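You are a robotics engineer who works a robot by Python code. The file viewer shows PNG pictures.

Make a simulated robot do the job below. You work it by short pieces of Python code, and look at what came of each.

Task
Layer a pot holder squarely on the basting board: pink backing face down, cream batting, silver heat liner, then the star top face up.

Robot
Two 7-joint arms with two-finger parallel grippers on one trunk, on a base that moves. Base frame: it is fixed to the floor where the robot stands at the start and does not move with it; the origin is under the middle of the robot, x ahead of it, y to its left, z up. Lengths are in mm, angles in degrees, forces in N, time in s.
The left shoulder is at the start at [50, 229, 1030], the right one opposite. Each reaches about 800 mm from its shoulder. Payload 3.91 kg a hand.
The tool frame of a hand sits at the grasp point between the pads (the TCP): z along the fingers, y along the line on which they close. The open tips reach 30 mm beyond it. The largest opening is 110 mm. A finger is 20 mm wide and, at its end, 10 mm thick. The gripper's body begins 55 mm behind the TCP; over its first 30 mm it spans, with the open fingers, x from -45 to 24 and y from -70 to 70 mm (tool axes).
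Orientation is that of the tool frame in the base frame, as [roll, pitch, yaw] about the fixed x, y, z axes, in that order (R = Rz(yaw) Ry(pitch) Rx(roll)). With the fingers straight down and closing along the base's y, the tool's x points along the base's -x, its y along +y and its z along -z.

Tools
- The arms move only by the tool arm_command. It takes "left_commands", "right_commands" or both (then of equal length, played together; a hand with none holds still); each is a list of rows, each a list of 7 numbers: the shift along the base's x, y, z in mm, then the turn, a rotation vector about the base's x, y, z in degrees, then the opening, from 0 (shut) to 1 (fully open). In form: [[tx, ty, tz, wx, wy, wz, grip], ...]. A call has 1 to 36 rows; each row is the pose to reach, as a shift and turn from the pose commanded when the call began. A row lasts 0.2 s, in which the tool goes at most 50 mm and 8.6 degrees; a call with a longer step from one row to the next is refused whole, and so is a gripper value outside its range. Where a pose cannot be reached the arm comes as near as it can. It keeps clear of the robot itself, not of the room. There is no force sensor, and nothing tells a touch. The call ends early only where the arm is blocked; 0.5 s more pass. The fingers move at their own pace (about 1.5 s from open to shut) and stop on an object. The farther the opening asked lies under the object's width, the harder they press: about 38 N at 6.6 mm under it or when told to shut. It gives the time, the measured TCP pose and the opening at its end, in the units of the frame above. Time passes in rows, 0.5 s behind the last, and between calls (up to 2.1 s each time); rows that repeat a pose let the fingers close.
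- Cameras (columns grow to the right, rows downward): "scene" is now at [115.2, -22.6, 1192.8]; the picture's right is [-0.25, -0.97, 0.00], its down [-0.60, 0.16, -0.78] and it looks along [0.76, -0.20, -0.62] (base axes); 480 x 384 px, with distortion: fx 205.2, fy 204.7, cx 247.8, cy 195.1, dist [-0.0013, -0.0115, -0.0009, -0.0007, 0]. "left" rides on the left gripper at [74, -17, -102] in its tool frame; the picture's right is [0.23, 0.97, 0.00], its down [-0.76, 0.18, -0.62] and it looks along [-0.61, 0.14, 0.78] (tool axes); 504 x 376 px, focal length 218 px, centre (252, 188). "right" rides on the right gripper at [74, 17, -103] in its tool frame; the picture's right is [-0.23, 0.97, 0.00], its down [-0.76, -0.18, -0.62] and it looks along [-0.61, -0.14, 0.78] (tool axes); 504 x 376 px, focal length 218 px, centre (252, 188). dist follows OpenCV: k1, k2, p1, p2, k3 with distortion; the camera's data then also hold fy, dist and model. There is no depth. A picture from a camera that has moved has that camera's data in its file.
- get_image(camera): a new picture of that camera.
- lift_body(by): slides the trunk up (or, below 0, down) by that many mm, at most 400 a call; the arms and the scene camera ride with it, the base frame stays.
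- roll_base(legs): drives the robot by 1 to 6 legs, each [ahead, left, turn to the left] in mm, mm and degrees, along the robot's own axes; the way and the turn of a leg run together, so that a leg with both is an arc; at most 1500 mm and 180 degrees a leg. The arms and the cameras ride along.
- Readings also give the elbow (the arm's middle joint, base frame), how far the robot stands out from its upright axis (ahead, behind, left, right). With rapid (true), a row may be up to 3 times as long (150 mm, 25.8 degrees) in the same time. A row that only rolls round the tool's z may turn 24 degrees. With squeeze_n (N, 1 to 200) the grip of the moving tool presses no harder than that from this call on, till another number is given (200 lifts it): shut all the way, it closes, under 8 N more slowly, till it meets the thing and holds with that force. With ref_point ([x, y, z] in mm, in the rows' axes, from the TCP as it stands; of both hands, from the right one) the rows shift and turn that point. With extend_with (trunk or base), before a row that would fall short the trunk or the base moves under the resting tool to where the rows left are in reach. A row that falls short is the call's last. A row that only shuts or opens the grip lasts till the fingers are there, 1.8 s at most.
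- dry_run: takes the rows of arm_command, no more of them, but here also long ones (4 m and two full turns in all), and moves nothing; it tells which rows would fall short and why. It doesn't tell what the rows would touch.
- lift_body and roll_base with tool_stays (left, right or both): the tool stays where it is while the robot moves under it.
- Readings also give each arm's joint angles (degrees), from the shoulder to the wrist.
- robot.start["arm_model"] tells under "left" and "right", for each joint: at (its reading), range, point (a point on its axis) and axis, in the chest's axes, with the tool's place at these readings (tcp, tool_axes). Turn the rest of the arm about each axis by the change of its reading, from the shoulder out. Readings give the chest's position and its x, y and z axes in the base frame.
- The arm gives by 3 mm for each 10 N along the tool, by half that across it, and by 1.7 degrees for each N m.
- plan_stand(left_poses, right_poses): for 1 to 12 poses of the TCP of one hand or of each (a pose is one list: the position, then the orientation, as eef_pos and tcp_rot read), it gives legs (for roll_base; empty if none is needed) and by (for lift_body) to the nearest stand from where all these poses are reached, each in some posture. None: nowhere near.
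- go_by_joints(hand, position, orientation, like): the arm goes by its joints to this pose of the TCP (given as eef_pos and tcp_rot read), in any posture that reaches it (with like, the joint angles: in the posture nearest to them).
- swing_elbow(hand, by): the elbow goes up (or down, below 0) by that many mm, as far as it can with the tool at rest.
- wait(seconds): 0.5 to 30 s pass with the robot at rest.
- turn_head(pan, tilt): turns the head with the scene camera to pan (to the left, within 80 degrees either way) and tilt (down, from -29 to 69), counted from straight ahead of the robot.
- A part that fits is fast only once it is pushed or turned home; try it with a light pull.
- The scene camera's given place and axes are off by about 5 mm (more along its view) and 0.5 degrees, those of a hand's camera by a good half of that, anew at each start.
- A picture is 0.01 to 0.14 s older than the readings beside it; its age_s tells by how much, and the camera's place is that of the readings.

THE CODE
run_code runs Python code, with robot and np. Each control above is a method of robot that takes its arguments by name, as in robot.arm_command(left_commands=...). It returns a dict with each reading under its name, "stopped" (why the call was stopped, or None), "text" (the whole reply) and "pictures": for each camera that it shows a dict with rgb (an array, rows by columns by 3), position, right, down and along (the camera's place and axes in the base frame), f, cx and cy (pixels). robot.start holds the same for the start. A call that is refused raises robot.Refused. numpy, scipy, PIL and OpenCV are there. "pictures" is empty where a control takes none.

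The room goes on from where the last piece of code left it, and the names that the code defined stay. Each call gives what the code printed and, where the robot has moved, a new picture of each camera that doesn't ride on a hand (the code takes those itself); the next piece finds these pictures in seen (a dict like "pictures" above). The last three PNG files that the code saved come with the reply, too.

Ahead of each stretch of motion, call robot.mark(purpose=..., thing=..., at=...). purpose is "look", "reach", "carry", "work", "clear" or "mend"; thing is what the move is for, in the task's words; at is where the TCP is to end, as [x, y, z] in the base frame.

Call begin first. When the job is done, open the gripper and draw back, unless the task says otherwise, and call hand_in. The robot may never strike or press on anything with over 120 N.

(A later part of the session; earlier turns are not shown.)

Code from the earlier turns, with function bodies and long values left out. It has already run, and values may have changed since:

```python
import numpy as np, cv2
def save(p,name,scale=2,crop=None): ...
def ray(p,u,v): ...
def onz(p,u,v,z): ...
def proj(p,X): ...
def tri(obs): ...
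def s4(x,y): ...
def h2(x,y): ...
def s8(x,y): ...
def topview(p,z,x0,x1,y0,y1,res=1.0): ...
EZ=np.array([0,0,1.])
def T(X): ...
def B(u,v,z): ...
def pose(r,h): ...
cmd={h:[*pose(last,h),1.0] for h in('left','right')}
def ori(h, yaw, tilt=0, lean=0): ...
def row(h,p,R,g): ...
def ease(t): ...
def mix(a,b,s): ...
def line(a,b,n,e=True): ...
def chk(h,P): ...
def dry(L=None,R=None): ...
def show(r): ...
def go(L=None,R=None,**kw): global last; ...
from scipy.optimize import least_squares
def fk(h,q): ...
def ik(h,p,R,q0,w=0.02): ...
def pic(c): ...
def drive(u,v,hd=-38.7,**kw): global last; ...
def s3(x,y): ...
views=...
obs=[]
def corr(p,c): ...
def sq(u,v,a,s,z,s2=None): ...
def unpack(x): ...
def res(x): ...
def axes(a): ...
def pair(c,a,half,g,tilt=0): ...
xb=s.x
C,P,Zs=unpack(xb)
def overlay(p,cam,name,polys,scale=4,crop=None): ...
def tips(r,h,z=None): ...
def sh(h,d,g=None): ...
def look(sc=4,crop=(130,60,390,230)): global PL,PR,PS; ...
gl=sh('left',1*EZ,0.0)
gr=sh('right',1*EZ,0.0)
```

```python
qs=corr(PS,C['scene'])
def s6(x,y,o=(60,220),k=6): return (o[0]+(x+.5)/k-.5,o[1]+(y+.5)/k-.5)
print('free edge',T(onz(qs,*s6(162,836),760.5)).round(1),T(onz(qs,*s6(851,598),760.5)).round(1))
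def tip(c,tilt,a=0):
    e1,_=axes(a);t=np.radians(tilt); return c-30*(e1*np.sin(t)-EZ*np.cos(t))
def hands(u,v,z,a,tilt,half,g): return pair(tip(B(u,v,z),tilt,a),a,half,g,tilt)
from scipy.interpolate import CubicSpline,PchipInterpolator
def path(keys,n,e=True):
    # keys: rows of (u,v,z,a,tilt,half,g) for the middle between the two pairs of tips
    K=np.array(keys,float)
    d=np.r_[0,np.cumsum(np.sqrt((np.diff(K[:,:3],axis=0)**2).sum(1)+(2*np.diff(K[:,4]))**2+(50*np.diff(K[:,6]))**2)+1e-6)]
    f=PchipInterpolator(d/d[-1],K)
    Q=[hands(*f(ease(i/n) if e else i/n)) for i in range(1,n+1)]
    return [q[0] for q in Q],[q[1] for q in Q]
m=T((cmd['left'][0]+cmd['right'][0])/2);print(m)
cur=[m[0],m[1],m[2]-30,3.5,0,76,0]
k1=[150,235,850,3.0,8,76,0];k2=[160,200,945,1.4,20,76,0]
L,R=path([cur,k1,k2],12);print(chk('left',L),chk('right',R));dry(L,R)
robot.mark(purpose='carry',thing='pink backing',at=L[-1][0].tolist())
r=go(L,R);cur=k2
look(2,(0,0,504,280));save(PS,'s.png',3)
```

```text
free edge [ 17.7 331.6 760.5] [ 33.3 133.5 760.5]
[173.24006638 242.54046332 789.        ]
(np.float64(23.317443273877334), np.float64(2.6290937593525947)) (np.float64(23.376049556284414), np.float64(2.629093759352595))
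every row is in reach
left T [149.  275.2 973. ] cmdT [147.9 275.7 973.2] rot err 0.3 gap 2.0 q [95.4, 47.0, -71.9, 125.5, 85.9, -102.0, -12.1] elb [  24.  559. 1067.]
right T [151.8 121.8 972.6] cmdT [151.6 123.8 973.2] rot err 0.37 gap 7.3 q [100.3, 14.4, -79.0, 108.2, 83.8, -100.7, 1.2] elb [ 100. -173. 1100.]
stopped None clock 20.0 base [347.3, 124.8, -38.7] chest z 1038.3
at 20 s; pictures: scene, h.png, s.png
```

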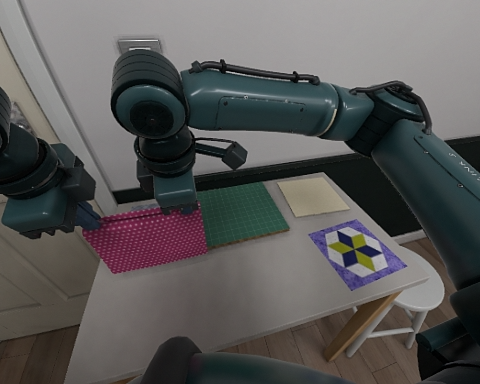

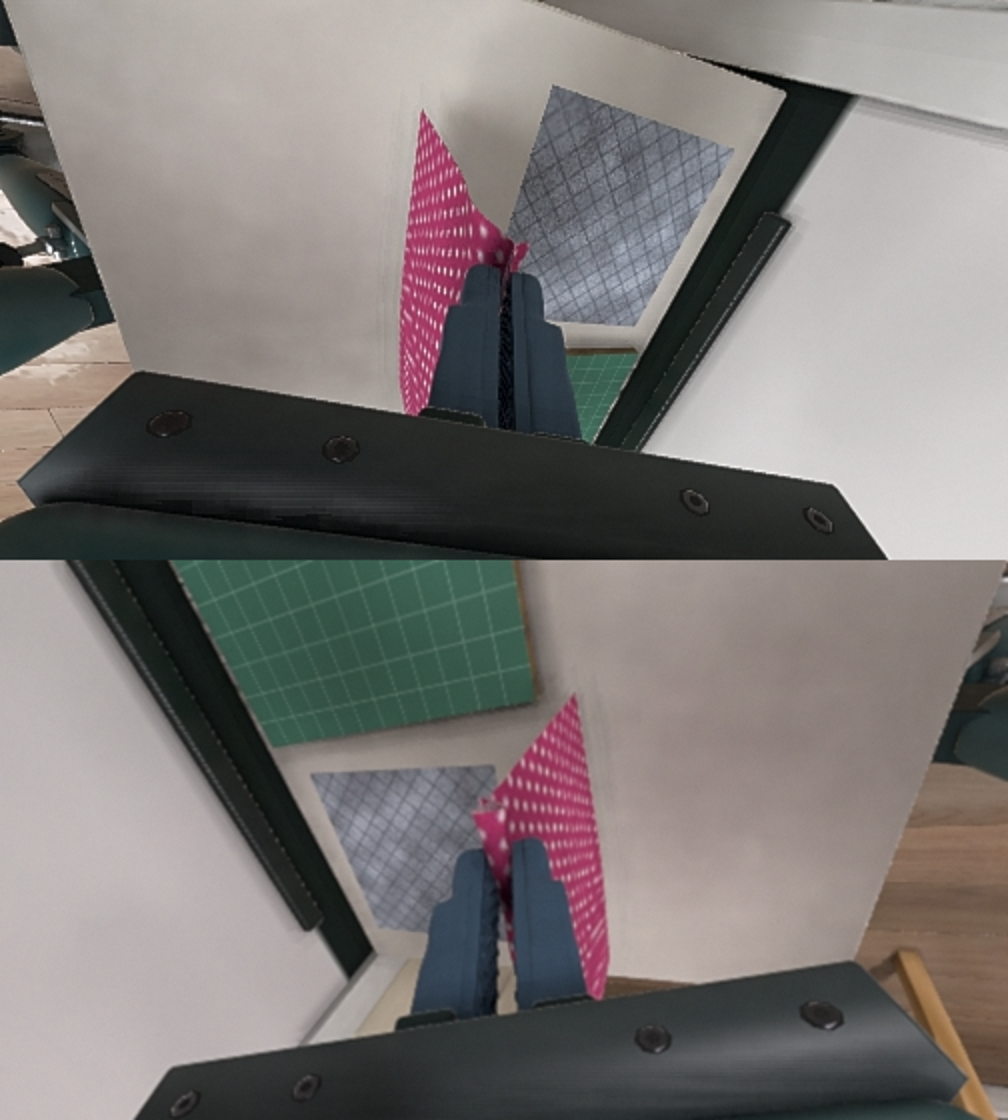

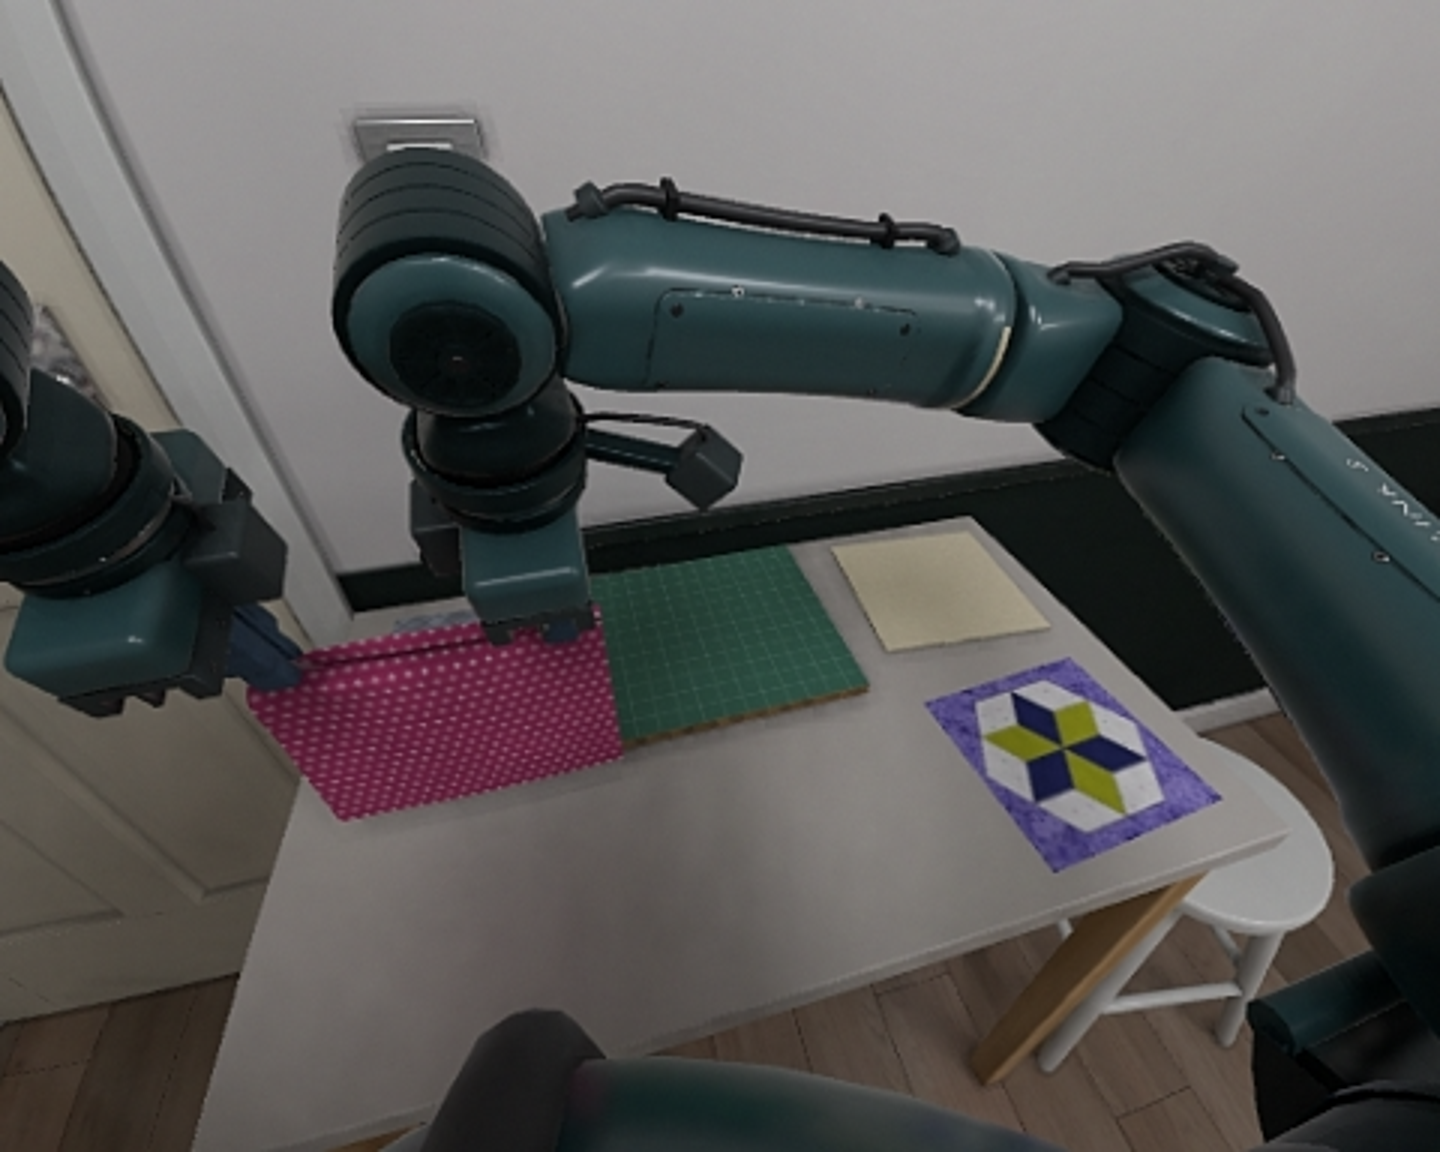

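```python
qs=corr(PS,C['scene']);ql_=corr(PL,C['left']);qr_=corr(PR,C['right'])
X,e=tri([(qs,*s3(345,822)),(ql_,*h2(423,109))]);print(T(X).round(1),e)
X,e=tri([(qs,*s3(623,759)),(qr_,*h2(575,692-560))]);print(T(X).round(1),e)
look(7,(185,50,330,160))
save(PS,'s.png',8,(70,190,220,285))
```

```text
[159.1 302.6 792.6] [np.float64(0.24160637419450356), np.float64(0.24160637419455358)]
[168.8 105.2 784.7] [np.float64(0.6743550622830601), np.float64(0.6743550622831613)]
at 20 s; pictures: h.png, s.png
```

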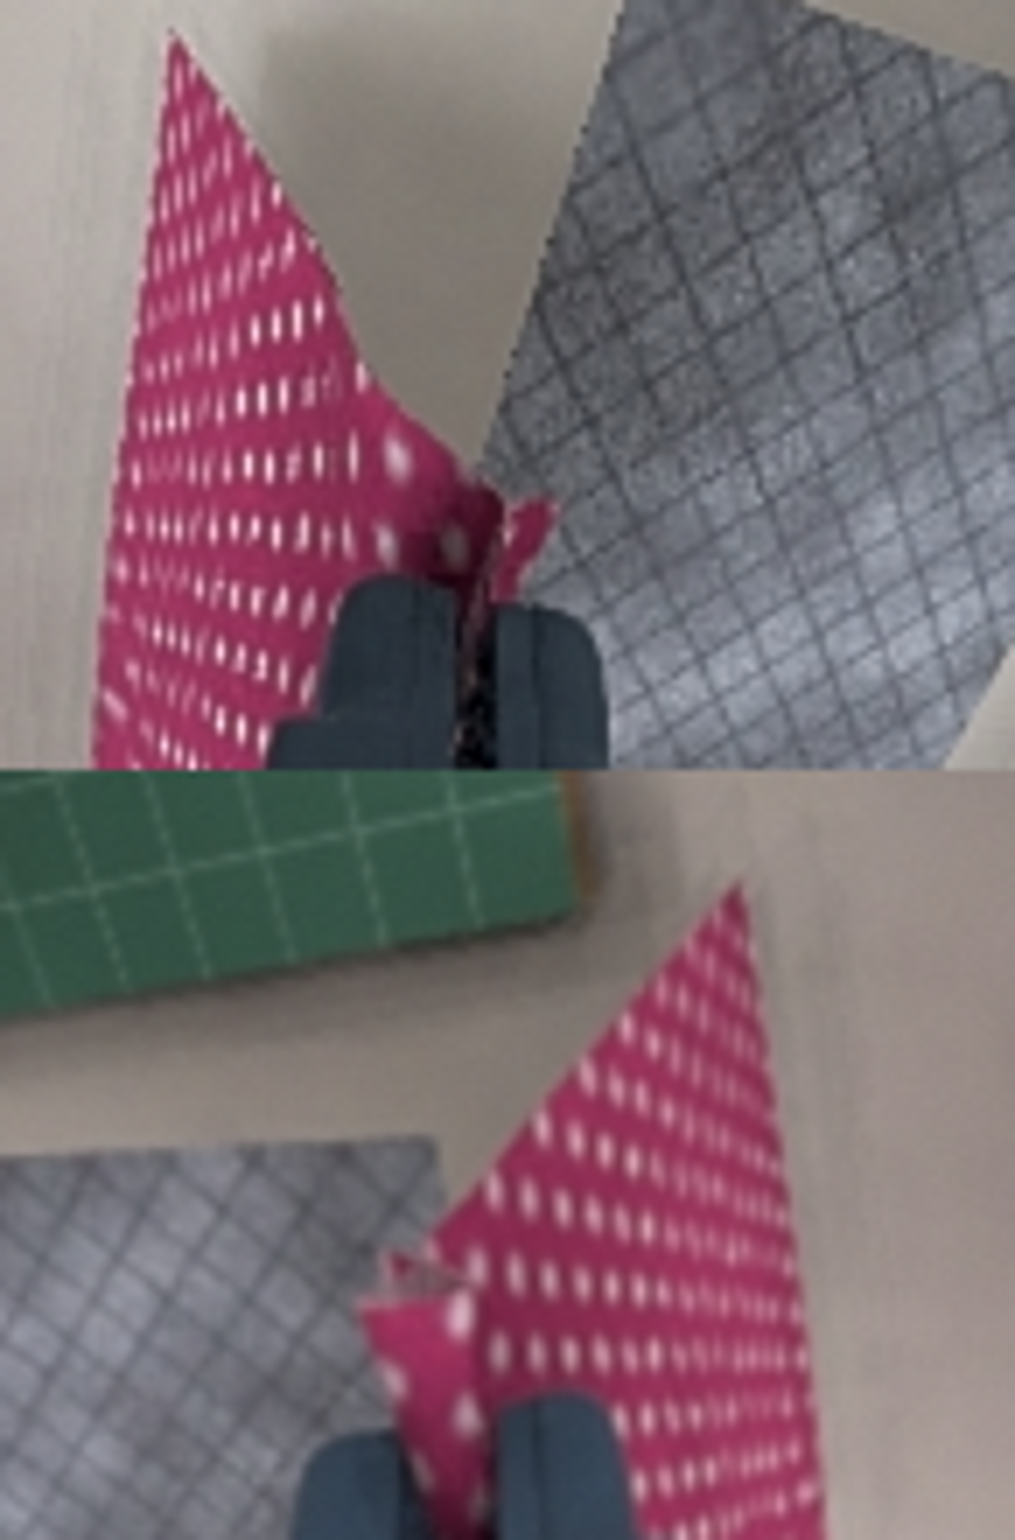

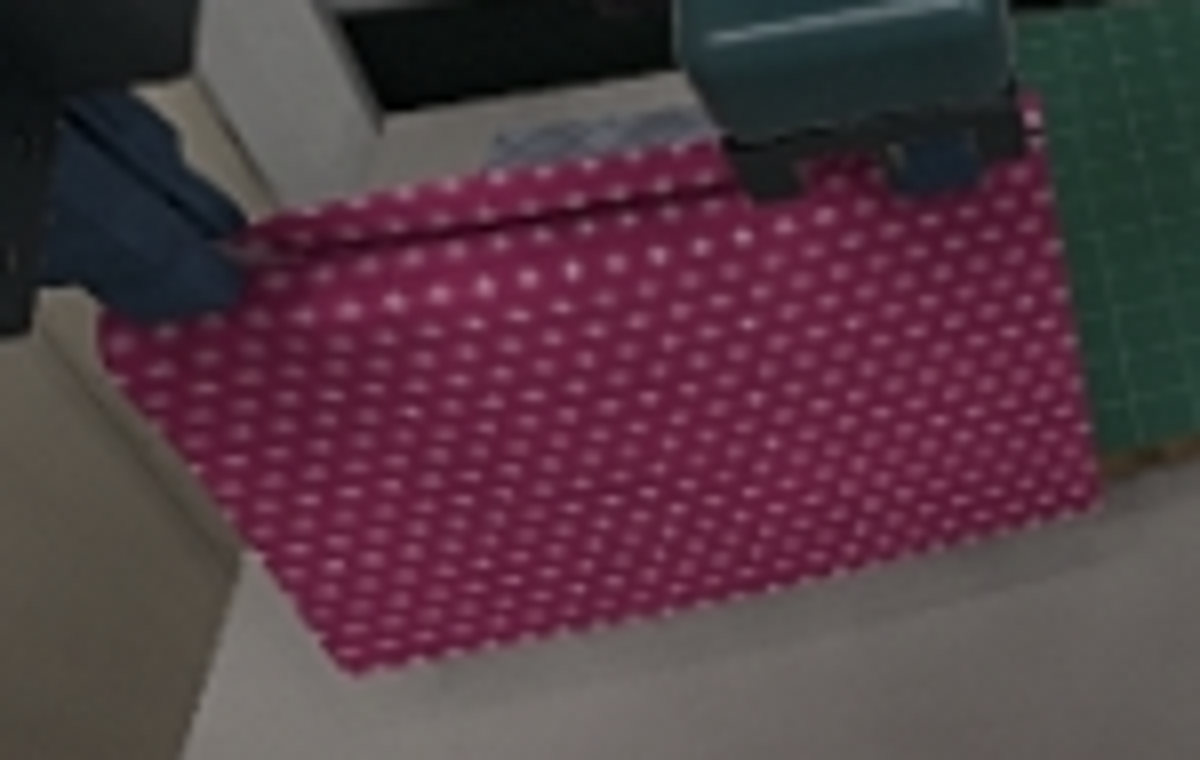

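```python
def hands(u,v,z,a,tilt,half,g,dz=0):
    l,r=pair(tip(B(u,v,z),tilt,a),a,half,g,tilt)
    return (l[0]+dz*EZ,l[1],l[2]),(r[0]-dz*EZ,r[1],r[2])
cur=list(cur[:7])+[0]
k1=[320,55,950,1.4,36,76,0,-2];k2=[420,-1,943,1.4,45,76,0,-3]
L,R=path([cur,k1,k2],18);print(chk('left',L),chk('right',R));d=dry(L,R)
if 'every row' in d['text']:
    robot.mark(purpose='carry',thing='pink backing',at=L[-1][0].tolist())
    r=go(L,R);cur=k2
    look(2,(0,0,504,280));save(PS,'s.png',3)
```

```text
(np.float64(26.58597217511918), np.float64(2.0788753031973357)) (np.float64(26.578673521580164), np.float64(2.0788753031973357))
every row is in reach
left T [398.1  73.1 962.5] cmdT [396.9  74.5 961.2] rot err 0.36 gap 2.0 q [95.5, 0.8, -87.1, 62.9, 52.5, -75.4, -22.8] elb [ 107.  327. 1064.]
right T [399.9 -77.1 967.5] cmdT [400.6 -77.5 967.2] rot err 0.41 gap 7.4 q [94.2, 37.5, -84.3, 85.9, 58.6, -68.4, -38.0] elb [  54. -288. 1058.]
stopped None clock 24.6 base [347.3, 124.8, -38.7] chest z 1036.7
at 25 s; pictures: scene, h.png, s.png
```

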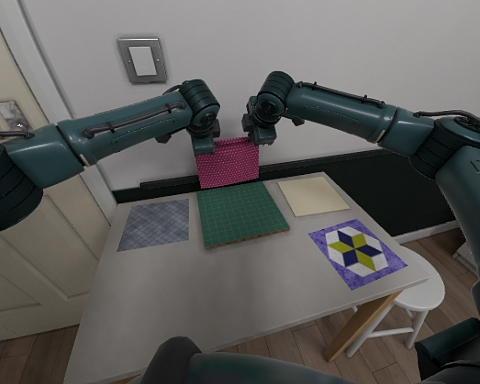

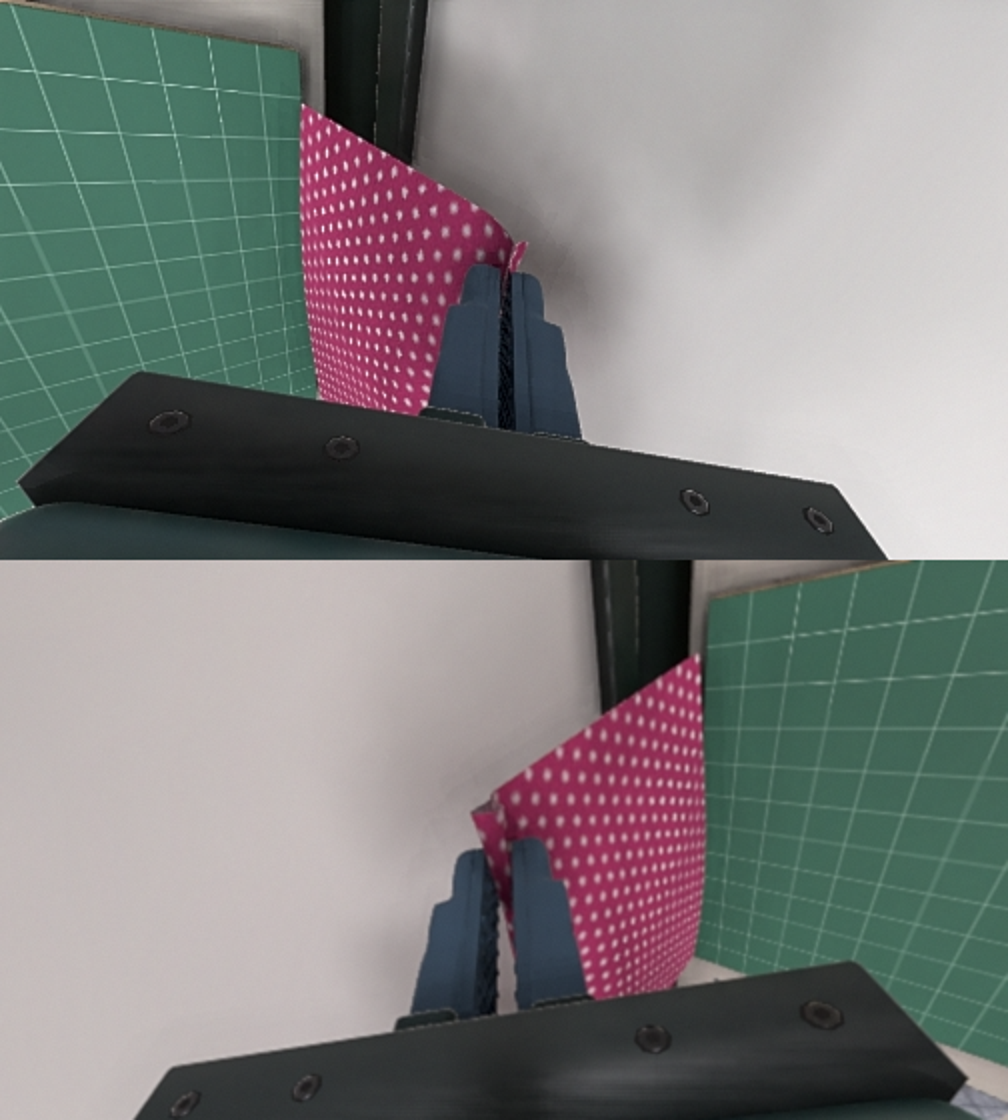

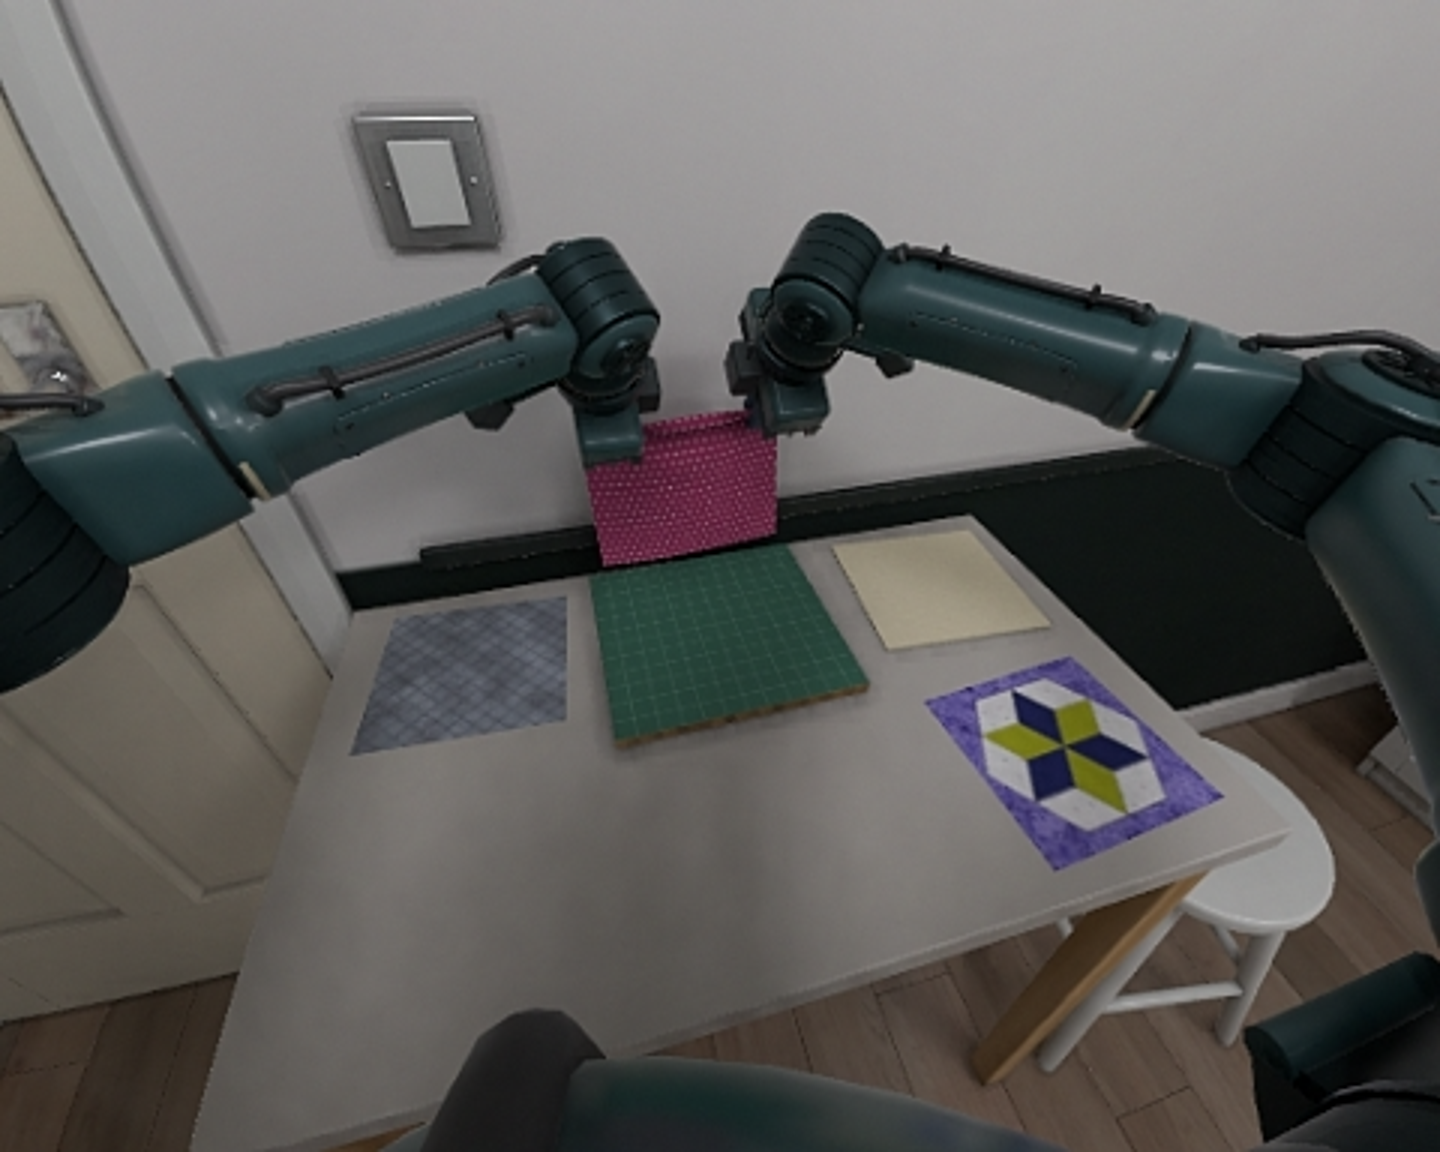

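```python
views['L4']=('left',PL);views['R4']=('right',PR)
obs+= [('L4','board',3,h2(300,52)),('R4','board',2,h2(708,599-560))]
def res2(x): return np.r_[res(x),(x[18]-760.5)/0.5]
s=least_squares(res2,xb,loss='soft_l1');xb=s.x
C,P,Zs=unpack(xb);print({k:v.round(2).tolist() for k,v in C.items()});print({k:v.round(1).tolist() for k,v in P.items()},Zs)
def cams(): return corr(PS,C['scene']),corr(PL,C['left']),corr(PR,C['right'])
qs,ql_,qr_=cams()
X,e=tri([(qs,*s3(603,567)),(ql_,*h2(301,103))]);print(T(X).round(1),e)
X,e=tri([(qs,*s3(777,534)),(qr_,*h2(700,652-560))]);print(T(X).round(1),e)
bd=sq(*P['board'],Zs['board'])
overlay(PS,'scene','s.png',[(bd,(255,255,0))],8,(180,130,310,260))
overlay(PL,'left','l.png',[(bd,(255,255,0))],4,(0,0,280,240))
overlay(PR,'right','r.png',[(bd,(255,255,0))],4,(224,0,504,260))
```

```text
{'scene': [3.34, 1.84, -1.85, -0.52, 0.39, 0.15], 'left': [0.1, 5.11, 2.48, 0.21, 0.24, 0.18], 'right': [-1.06, 0.08, 1.13, -0.45, 0.31, 0.02]}
{'pink': [101.0, 237.7, 3.4, 198.3], 'silver': [333.1, 233.9, -2.8, 177.1], 'board': [318.8, -5.8, 1.3, 235.2], 'cream': [331.6, -261.2, -3.7, 182.5], 'star': [100.9, -262.9, 5.2, 170.2]} {'pink': np.float64(760.3790811502239), 'silver': np.float64(760.3790811502239), 'star': np.float64(760.3790811502239), 'board': np.float64(769.4692924284735), 'cream': np.float64(763.6713265657078)}
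[424.7  96.3 786.6] [np.float64(0.5517298244142396), np.float64(0.5517298244142761)]
[ 429.4 -104.9  793. ] [np.float64(1.25834659086277), np.float64(1.2583465908628266)]
at 25 s; pictures: s.png, l.png, r.png
```

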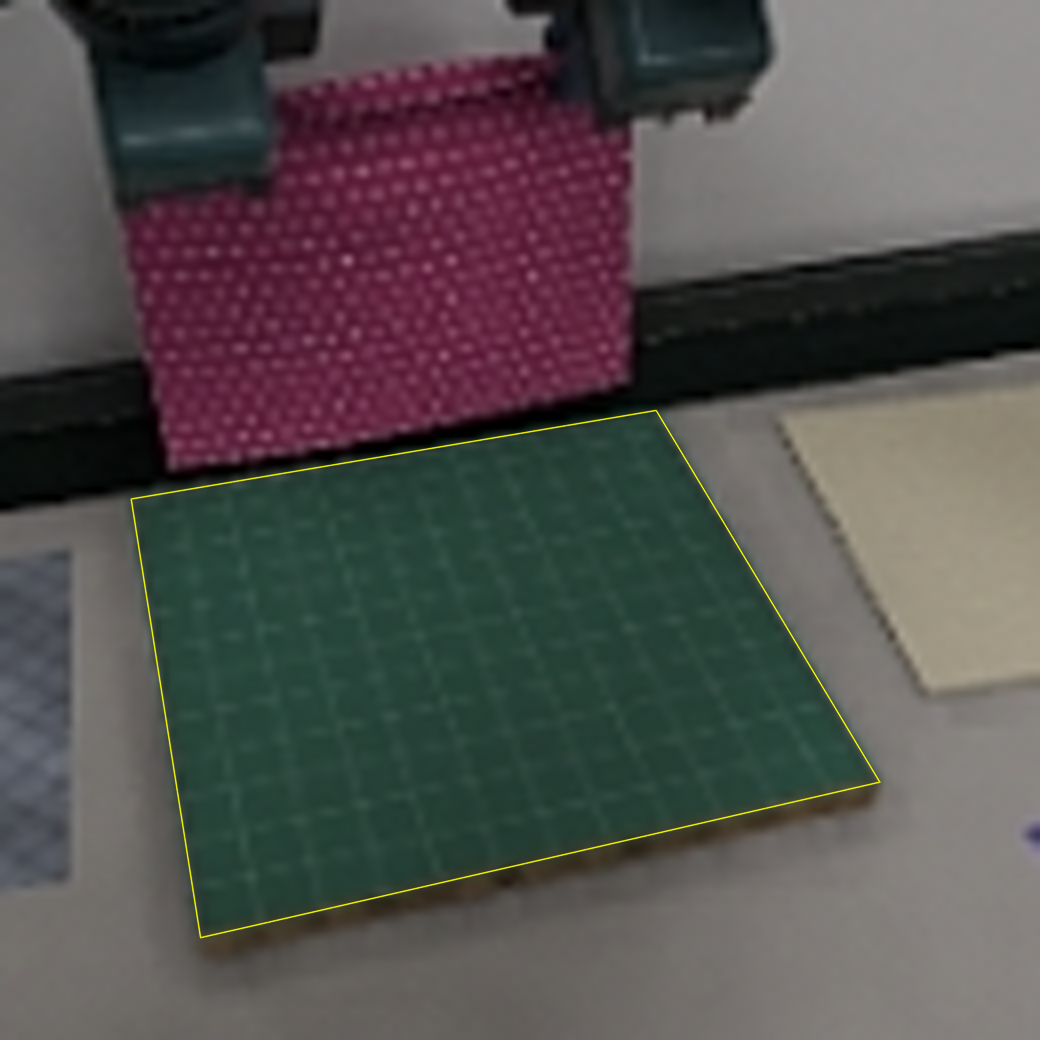

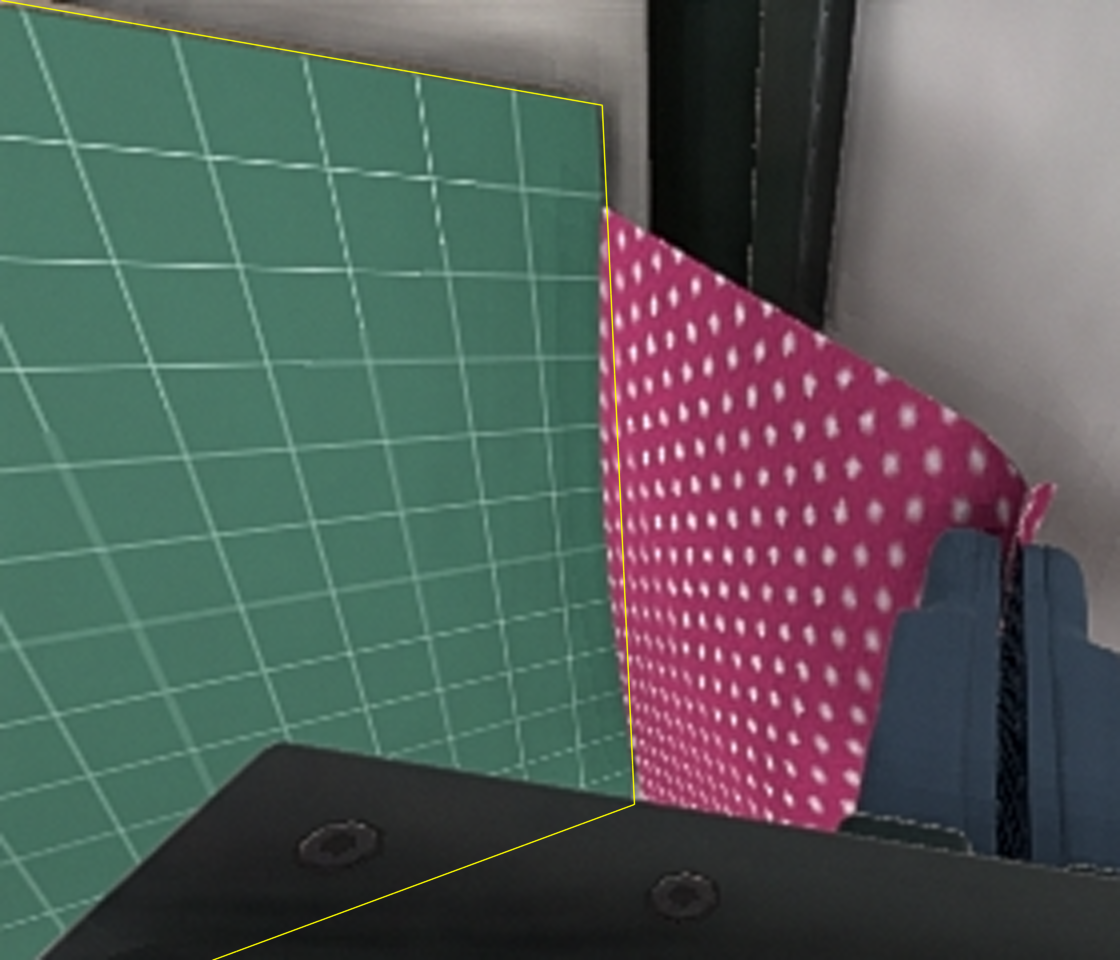

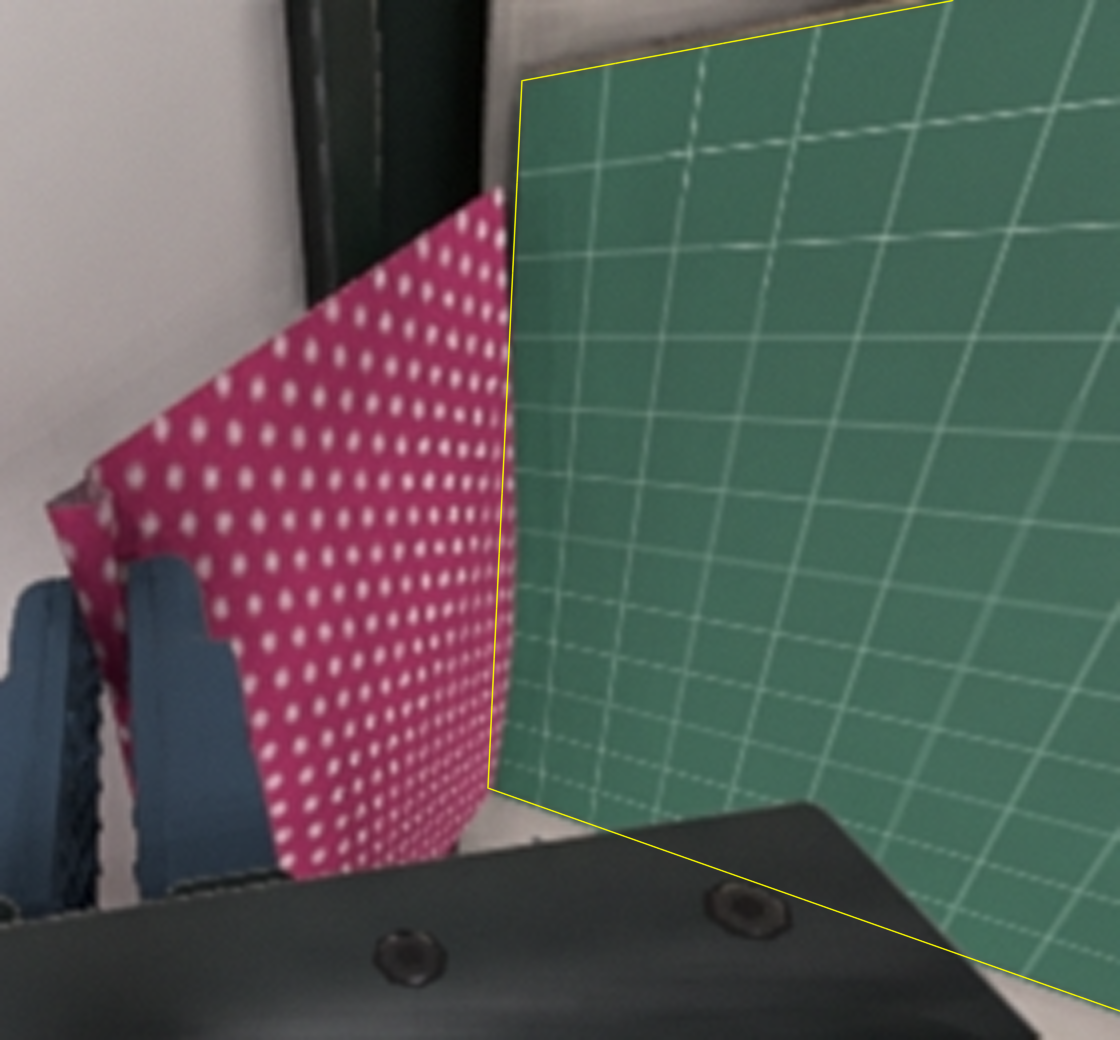

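```python
ks=[cur,[416,-2.0,925,1.4,44,76,0,-1.5],[391,-3.0,901,1.3,40,76,0,-1.3],[340,-4.4,851,0.9,30,76,0,-0.8],[298,-5.3,811,0.6,18,76,0,-0.4]]
L,R=path(ks,14);print(chk('left',L),chk('right',R));d=dry(L,R)
if 'every row' in d['text']:
    robot.mark(purpose='carry',thing='pink backing',at=L[-1][0].tolist())
    r=go(L,R);cur=ks[-1]
    look(2,(0,0,504,280))
    tgt=sq(P['board'][0],P['board'][1],P['board'][2],198.5,770.5)
    overlay(PS,'scene','s.png',[(bd,(255,255,0)),(tgt,(0,255,255))],7,(170,130,320,260))
```

```text
(np.float64(18.116708139613333), np.float64(3.1606783999859105)) (np.float64(18.53342927070004), np.float64(3.1606783999859105))
every row is in reach
left T [289.1  70.8 839.8] cmdT [287.9  70.6 839.1] rot err 0.37 gap 2.0 q [85.3, 4.1, -86.5, 74.3, 67.3, -85.8, -18.9] elb [ 111.  343. 1011.]
right T [288.8 -81.1 838.7] cmdT [289.5 -81.4 839.9] rot err 0.36 gap 7.3 q [85.9, 43.0, -87.3, 97.0, 72.3, -79.7, -34.9] elb [  38. -312. 1019.]
stopped None clock 28.1 base [347.3, 124.8, -38.7] chest z 1037.0
at 28 s; pictures: scene, h.png, s.png
```

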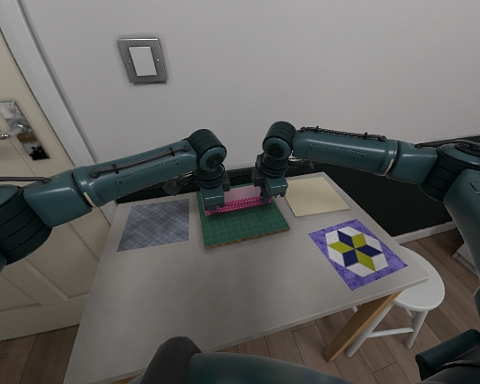

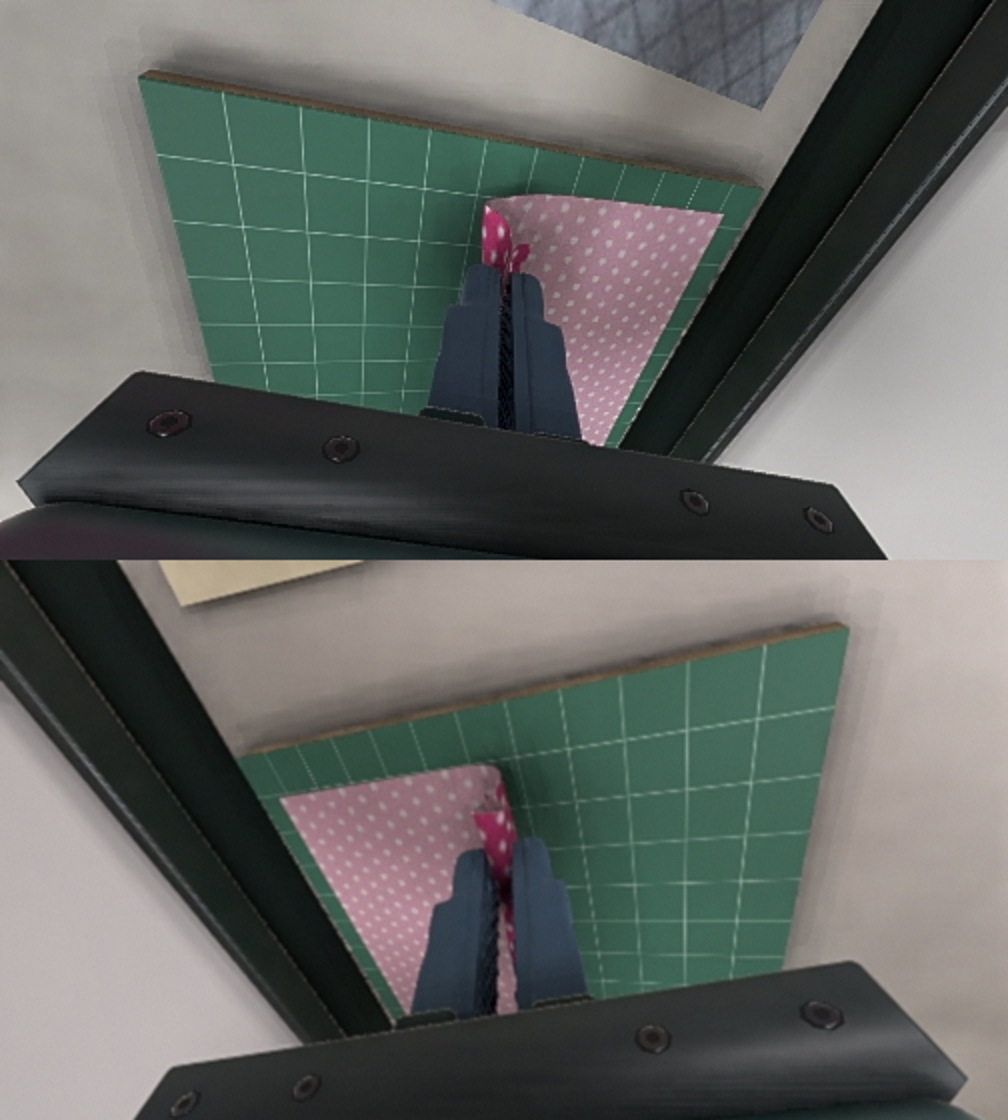

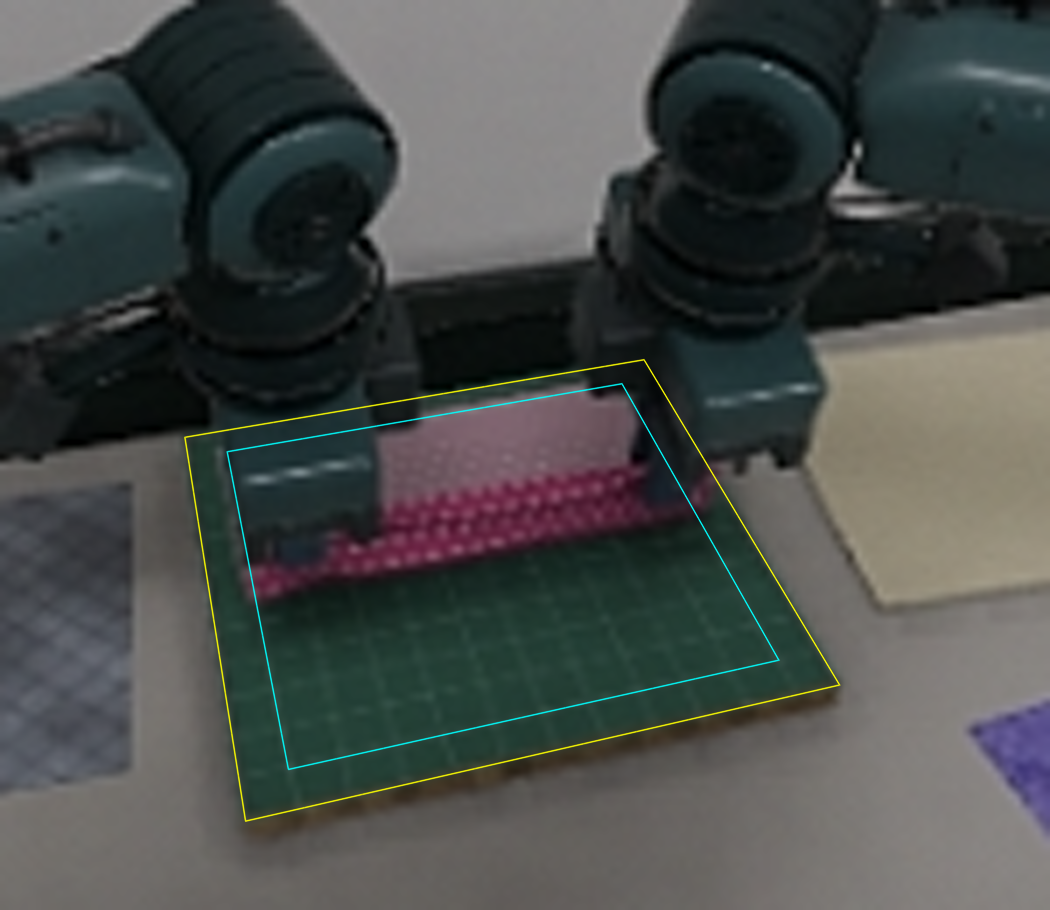

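```python
views['L5']=('left',PL);views['R5']=('right',PR)
obs+= [('L5','board',3,h2(762,190)),('L5','board',0,h2(138,78)),('R5','board',2,h2(239,759-560)),('R5','board',1,h2(849,630-560))]
s=least_squares(res2,xb,loss='soft_l1');xb=s.x
C,P,Zs=unpack(xb);print({k:v.round(2).tolist() for k,v in C.items()});print({k:v.round(1).tolist() for k,v in P.items()},Zs)
def Bd(X):
    u,v,a,_=P['board'];e1,e2=axes(a);X=np.array(X)-B(u,v,0);return np.stack([X@e1,X@e2,X[...,2]],-1)
qs,ql_,qr_=cams();zb=Zs['board']
print('L',[Bd(onz(ql_,*h2(*c),zb+.7))[:2].round(1) for c in[(724,214),(650,205),(608,440),(762,190),(138,78)]])
print('R',[Bd(onz(qr_,*h2(c[0],c[1]-560),zb+.7))[:2].round(1) for c in[(280,799),(400,775),(408,1010),(239,759),(849,630)]])
bd=sq(*P['board'],zb);tgt=sq(*P['board'][:3],198.5,zb+.7)
overlay(PL,'left','l.png',[(bd,(255,255,0)),(tgt,(0,255,255))],6,(210,60,400,230))
overlay(PR,'right','r.png',[(bd,(255,255,0)),(tgt,(0,255,255))],6,(100,60,290,230))
```

```text
{'scene': [2.42, 1.22, -2.7, -0.51, 0.43, 0.15], 'left': [1.23, 3.6, 0.87, -0.01, 0.19, 0.23], 'right': [-0.86, 1.2, 1.36, -0.32, 0.16, 0.05]}
{'pink': [101.5, 238.8, 3.3, 198.8], 'silver': [334.2, 234.7, -3.0, 177.7], 'board': [317.7, -5.7, 1.2, 234.9], 'cream': [332.6, -261.3, -3.7, 182.9], 'star': [101.7, -263.0, 5.1, 170.2]} {'pink': np.float64(760.3025498307113), 'silver': np.float64(760.3025498307113), 'star': np.float64(760.3025498307113), 'board': np.float64(771.6101557957551), 'cream': np.float64(763.7399583388201)}
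L [array([101.3, 104.7]), array([ 58., 104.]), array([105.4, -53.9]), array([116.1, 117.6]), array([-117.4,  117.2])]
R [array([102.8, -96.4]), array([ 31.7, -98.8]), array([97.9, 58.7]), array([ 113.3, -117.2]), array([-118.1, -117.6])]
at 28 s; pictures: l.png, r.png
```

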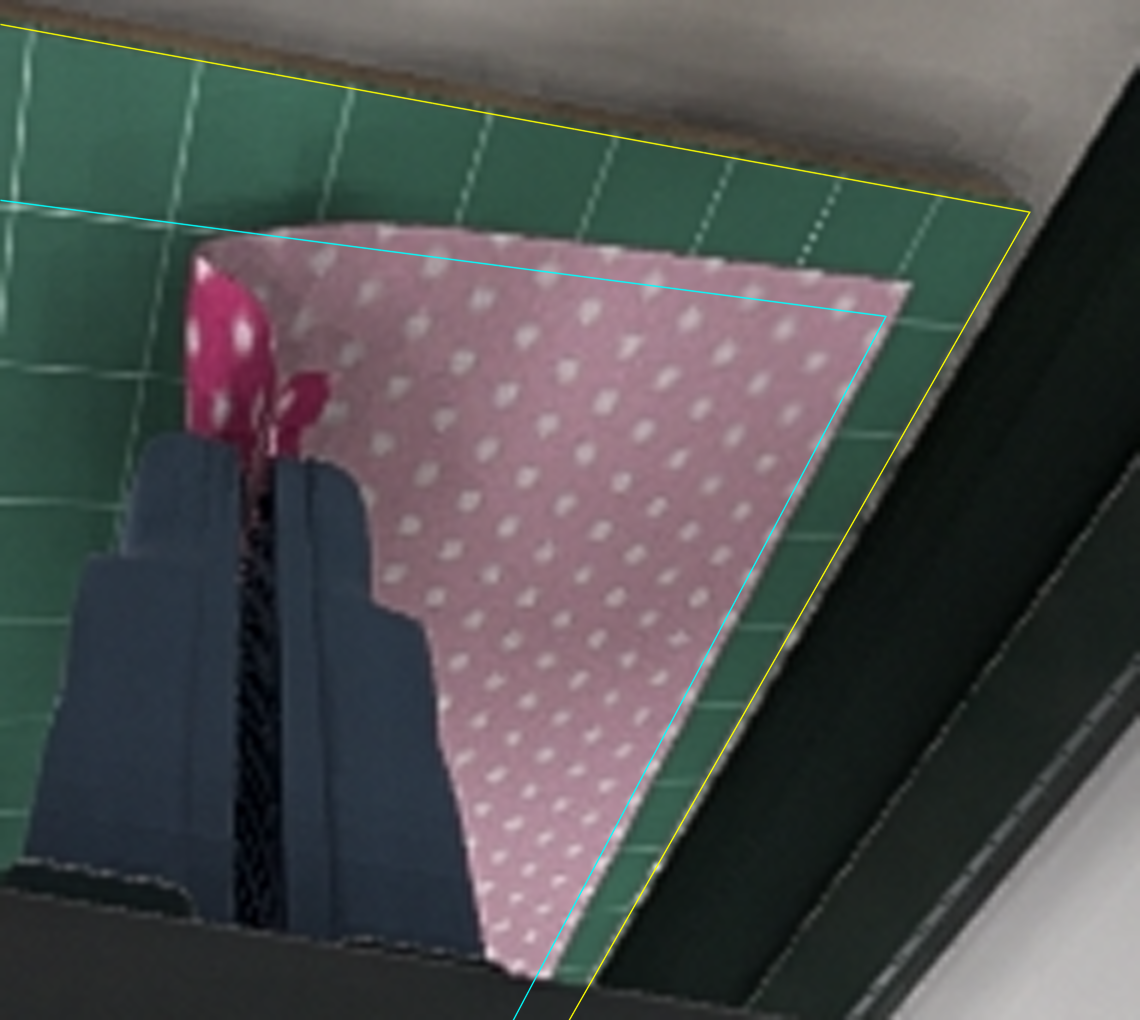

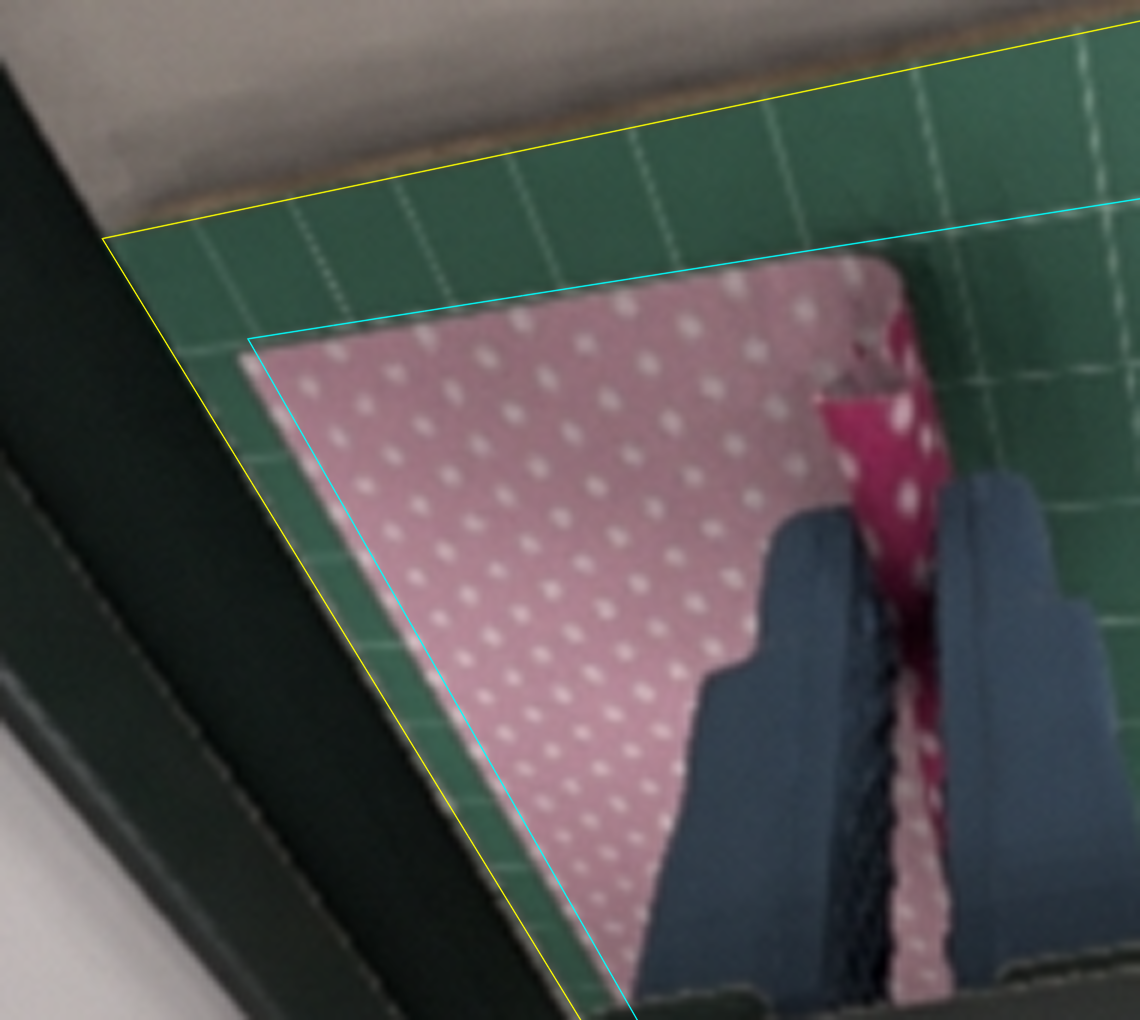

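```python
ks=[cur,[280,-7,796,0.6,8,76,0,-0.2],[269,-7.5,787,0.6,0,76,0,0]]
L,R=path(ks,6);print(chk('left',L),chk('right',R));d=dry(L,R)
if 'every row' in d['text']:
    robot.mark(purpose='carry',thing='pink backing',at=L[-1][0].tolist())
    r=go(L,R);cur=ks[-1]
    PL=pic('left');PR=pic('right');PS=pic('scene')
    overlay(PL,'left','l.png',[(bd,(255,255,0)),(tgt,(0,255,255))],5,(170,70,450,230))
    overlay(PR,'right','r.png',[(bd,(255,255,0)),(tgt,(0,255,255))],5,(54,70,334,230))
```

```text
(np.float64(7.448863963336164), np.float64(4.452485836477904)) (np.float64(7.577938694325531), np.float64(4.452485836477904))
every row is in reach
left T [269.3  68.9 815.4] cmdT [268.2  68.5 817. ] rot err 0.25 gap 2.0 q [82.0, -0.5, -82.3, 61.0, 79.3, -92.7, -28.7] elb [106. 320. 998.]
right T [269.2 -82.6 816. ] cmdT [269.8 -83.5 817. ] rot err 0.28 gap 7.2 q [84.1, 38.0, -86.8, 85.7, 85.6, -89.4, -42.7] elb [  52. -289. 1011.]
stopped None clock 29.7 base [347.3, 124.8, -38.7] chest z 1037.0
at 30 s; pictures: scene, l.png, r.png
```

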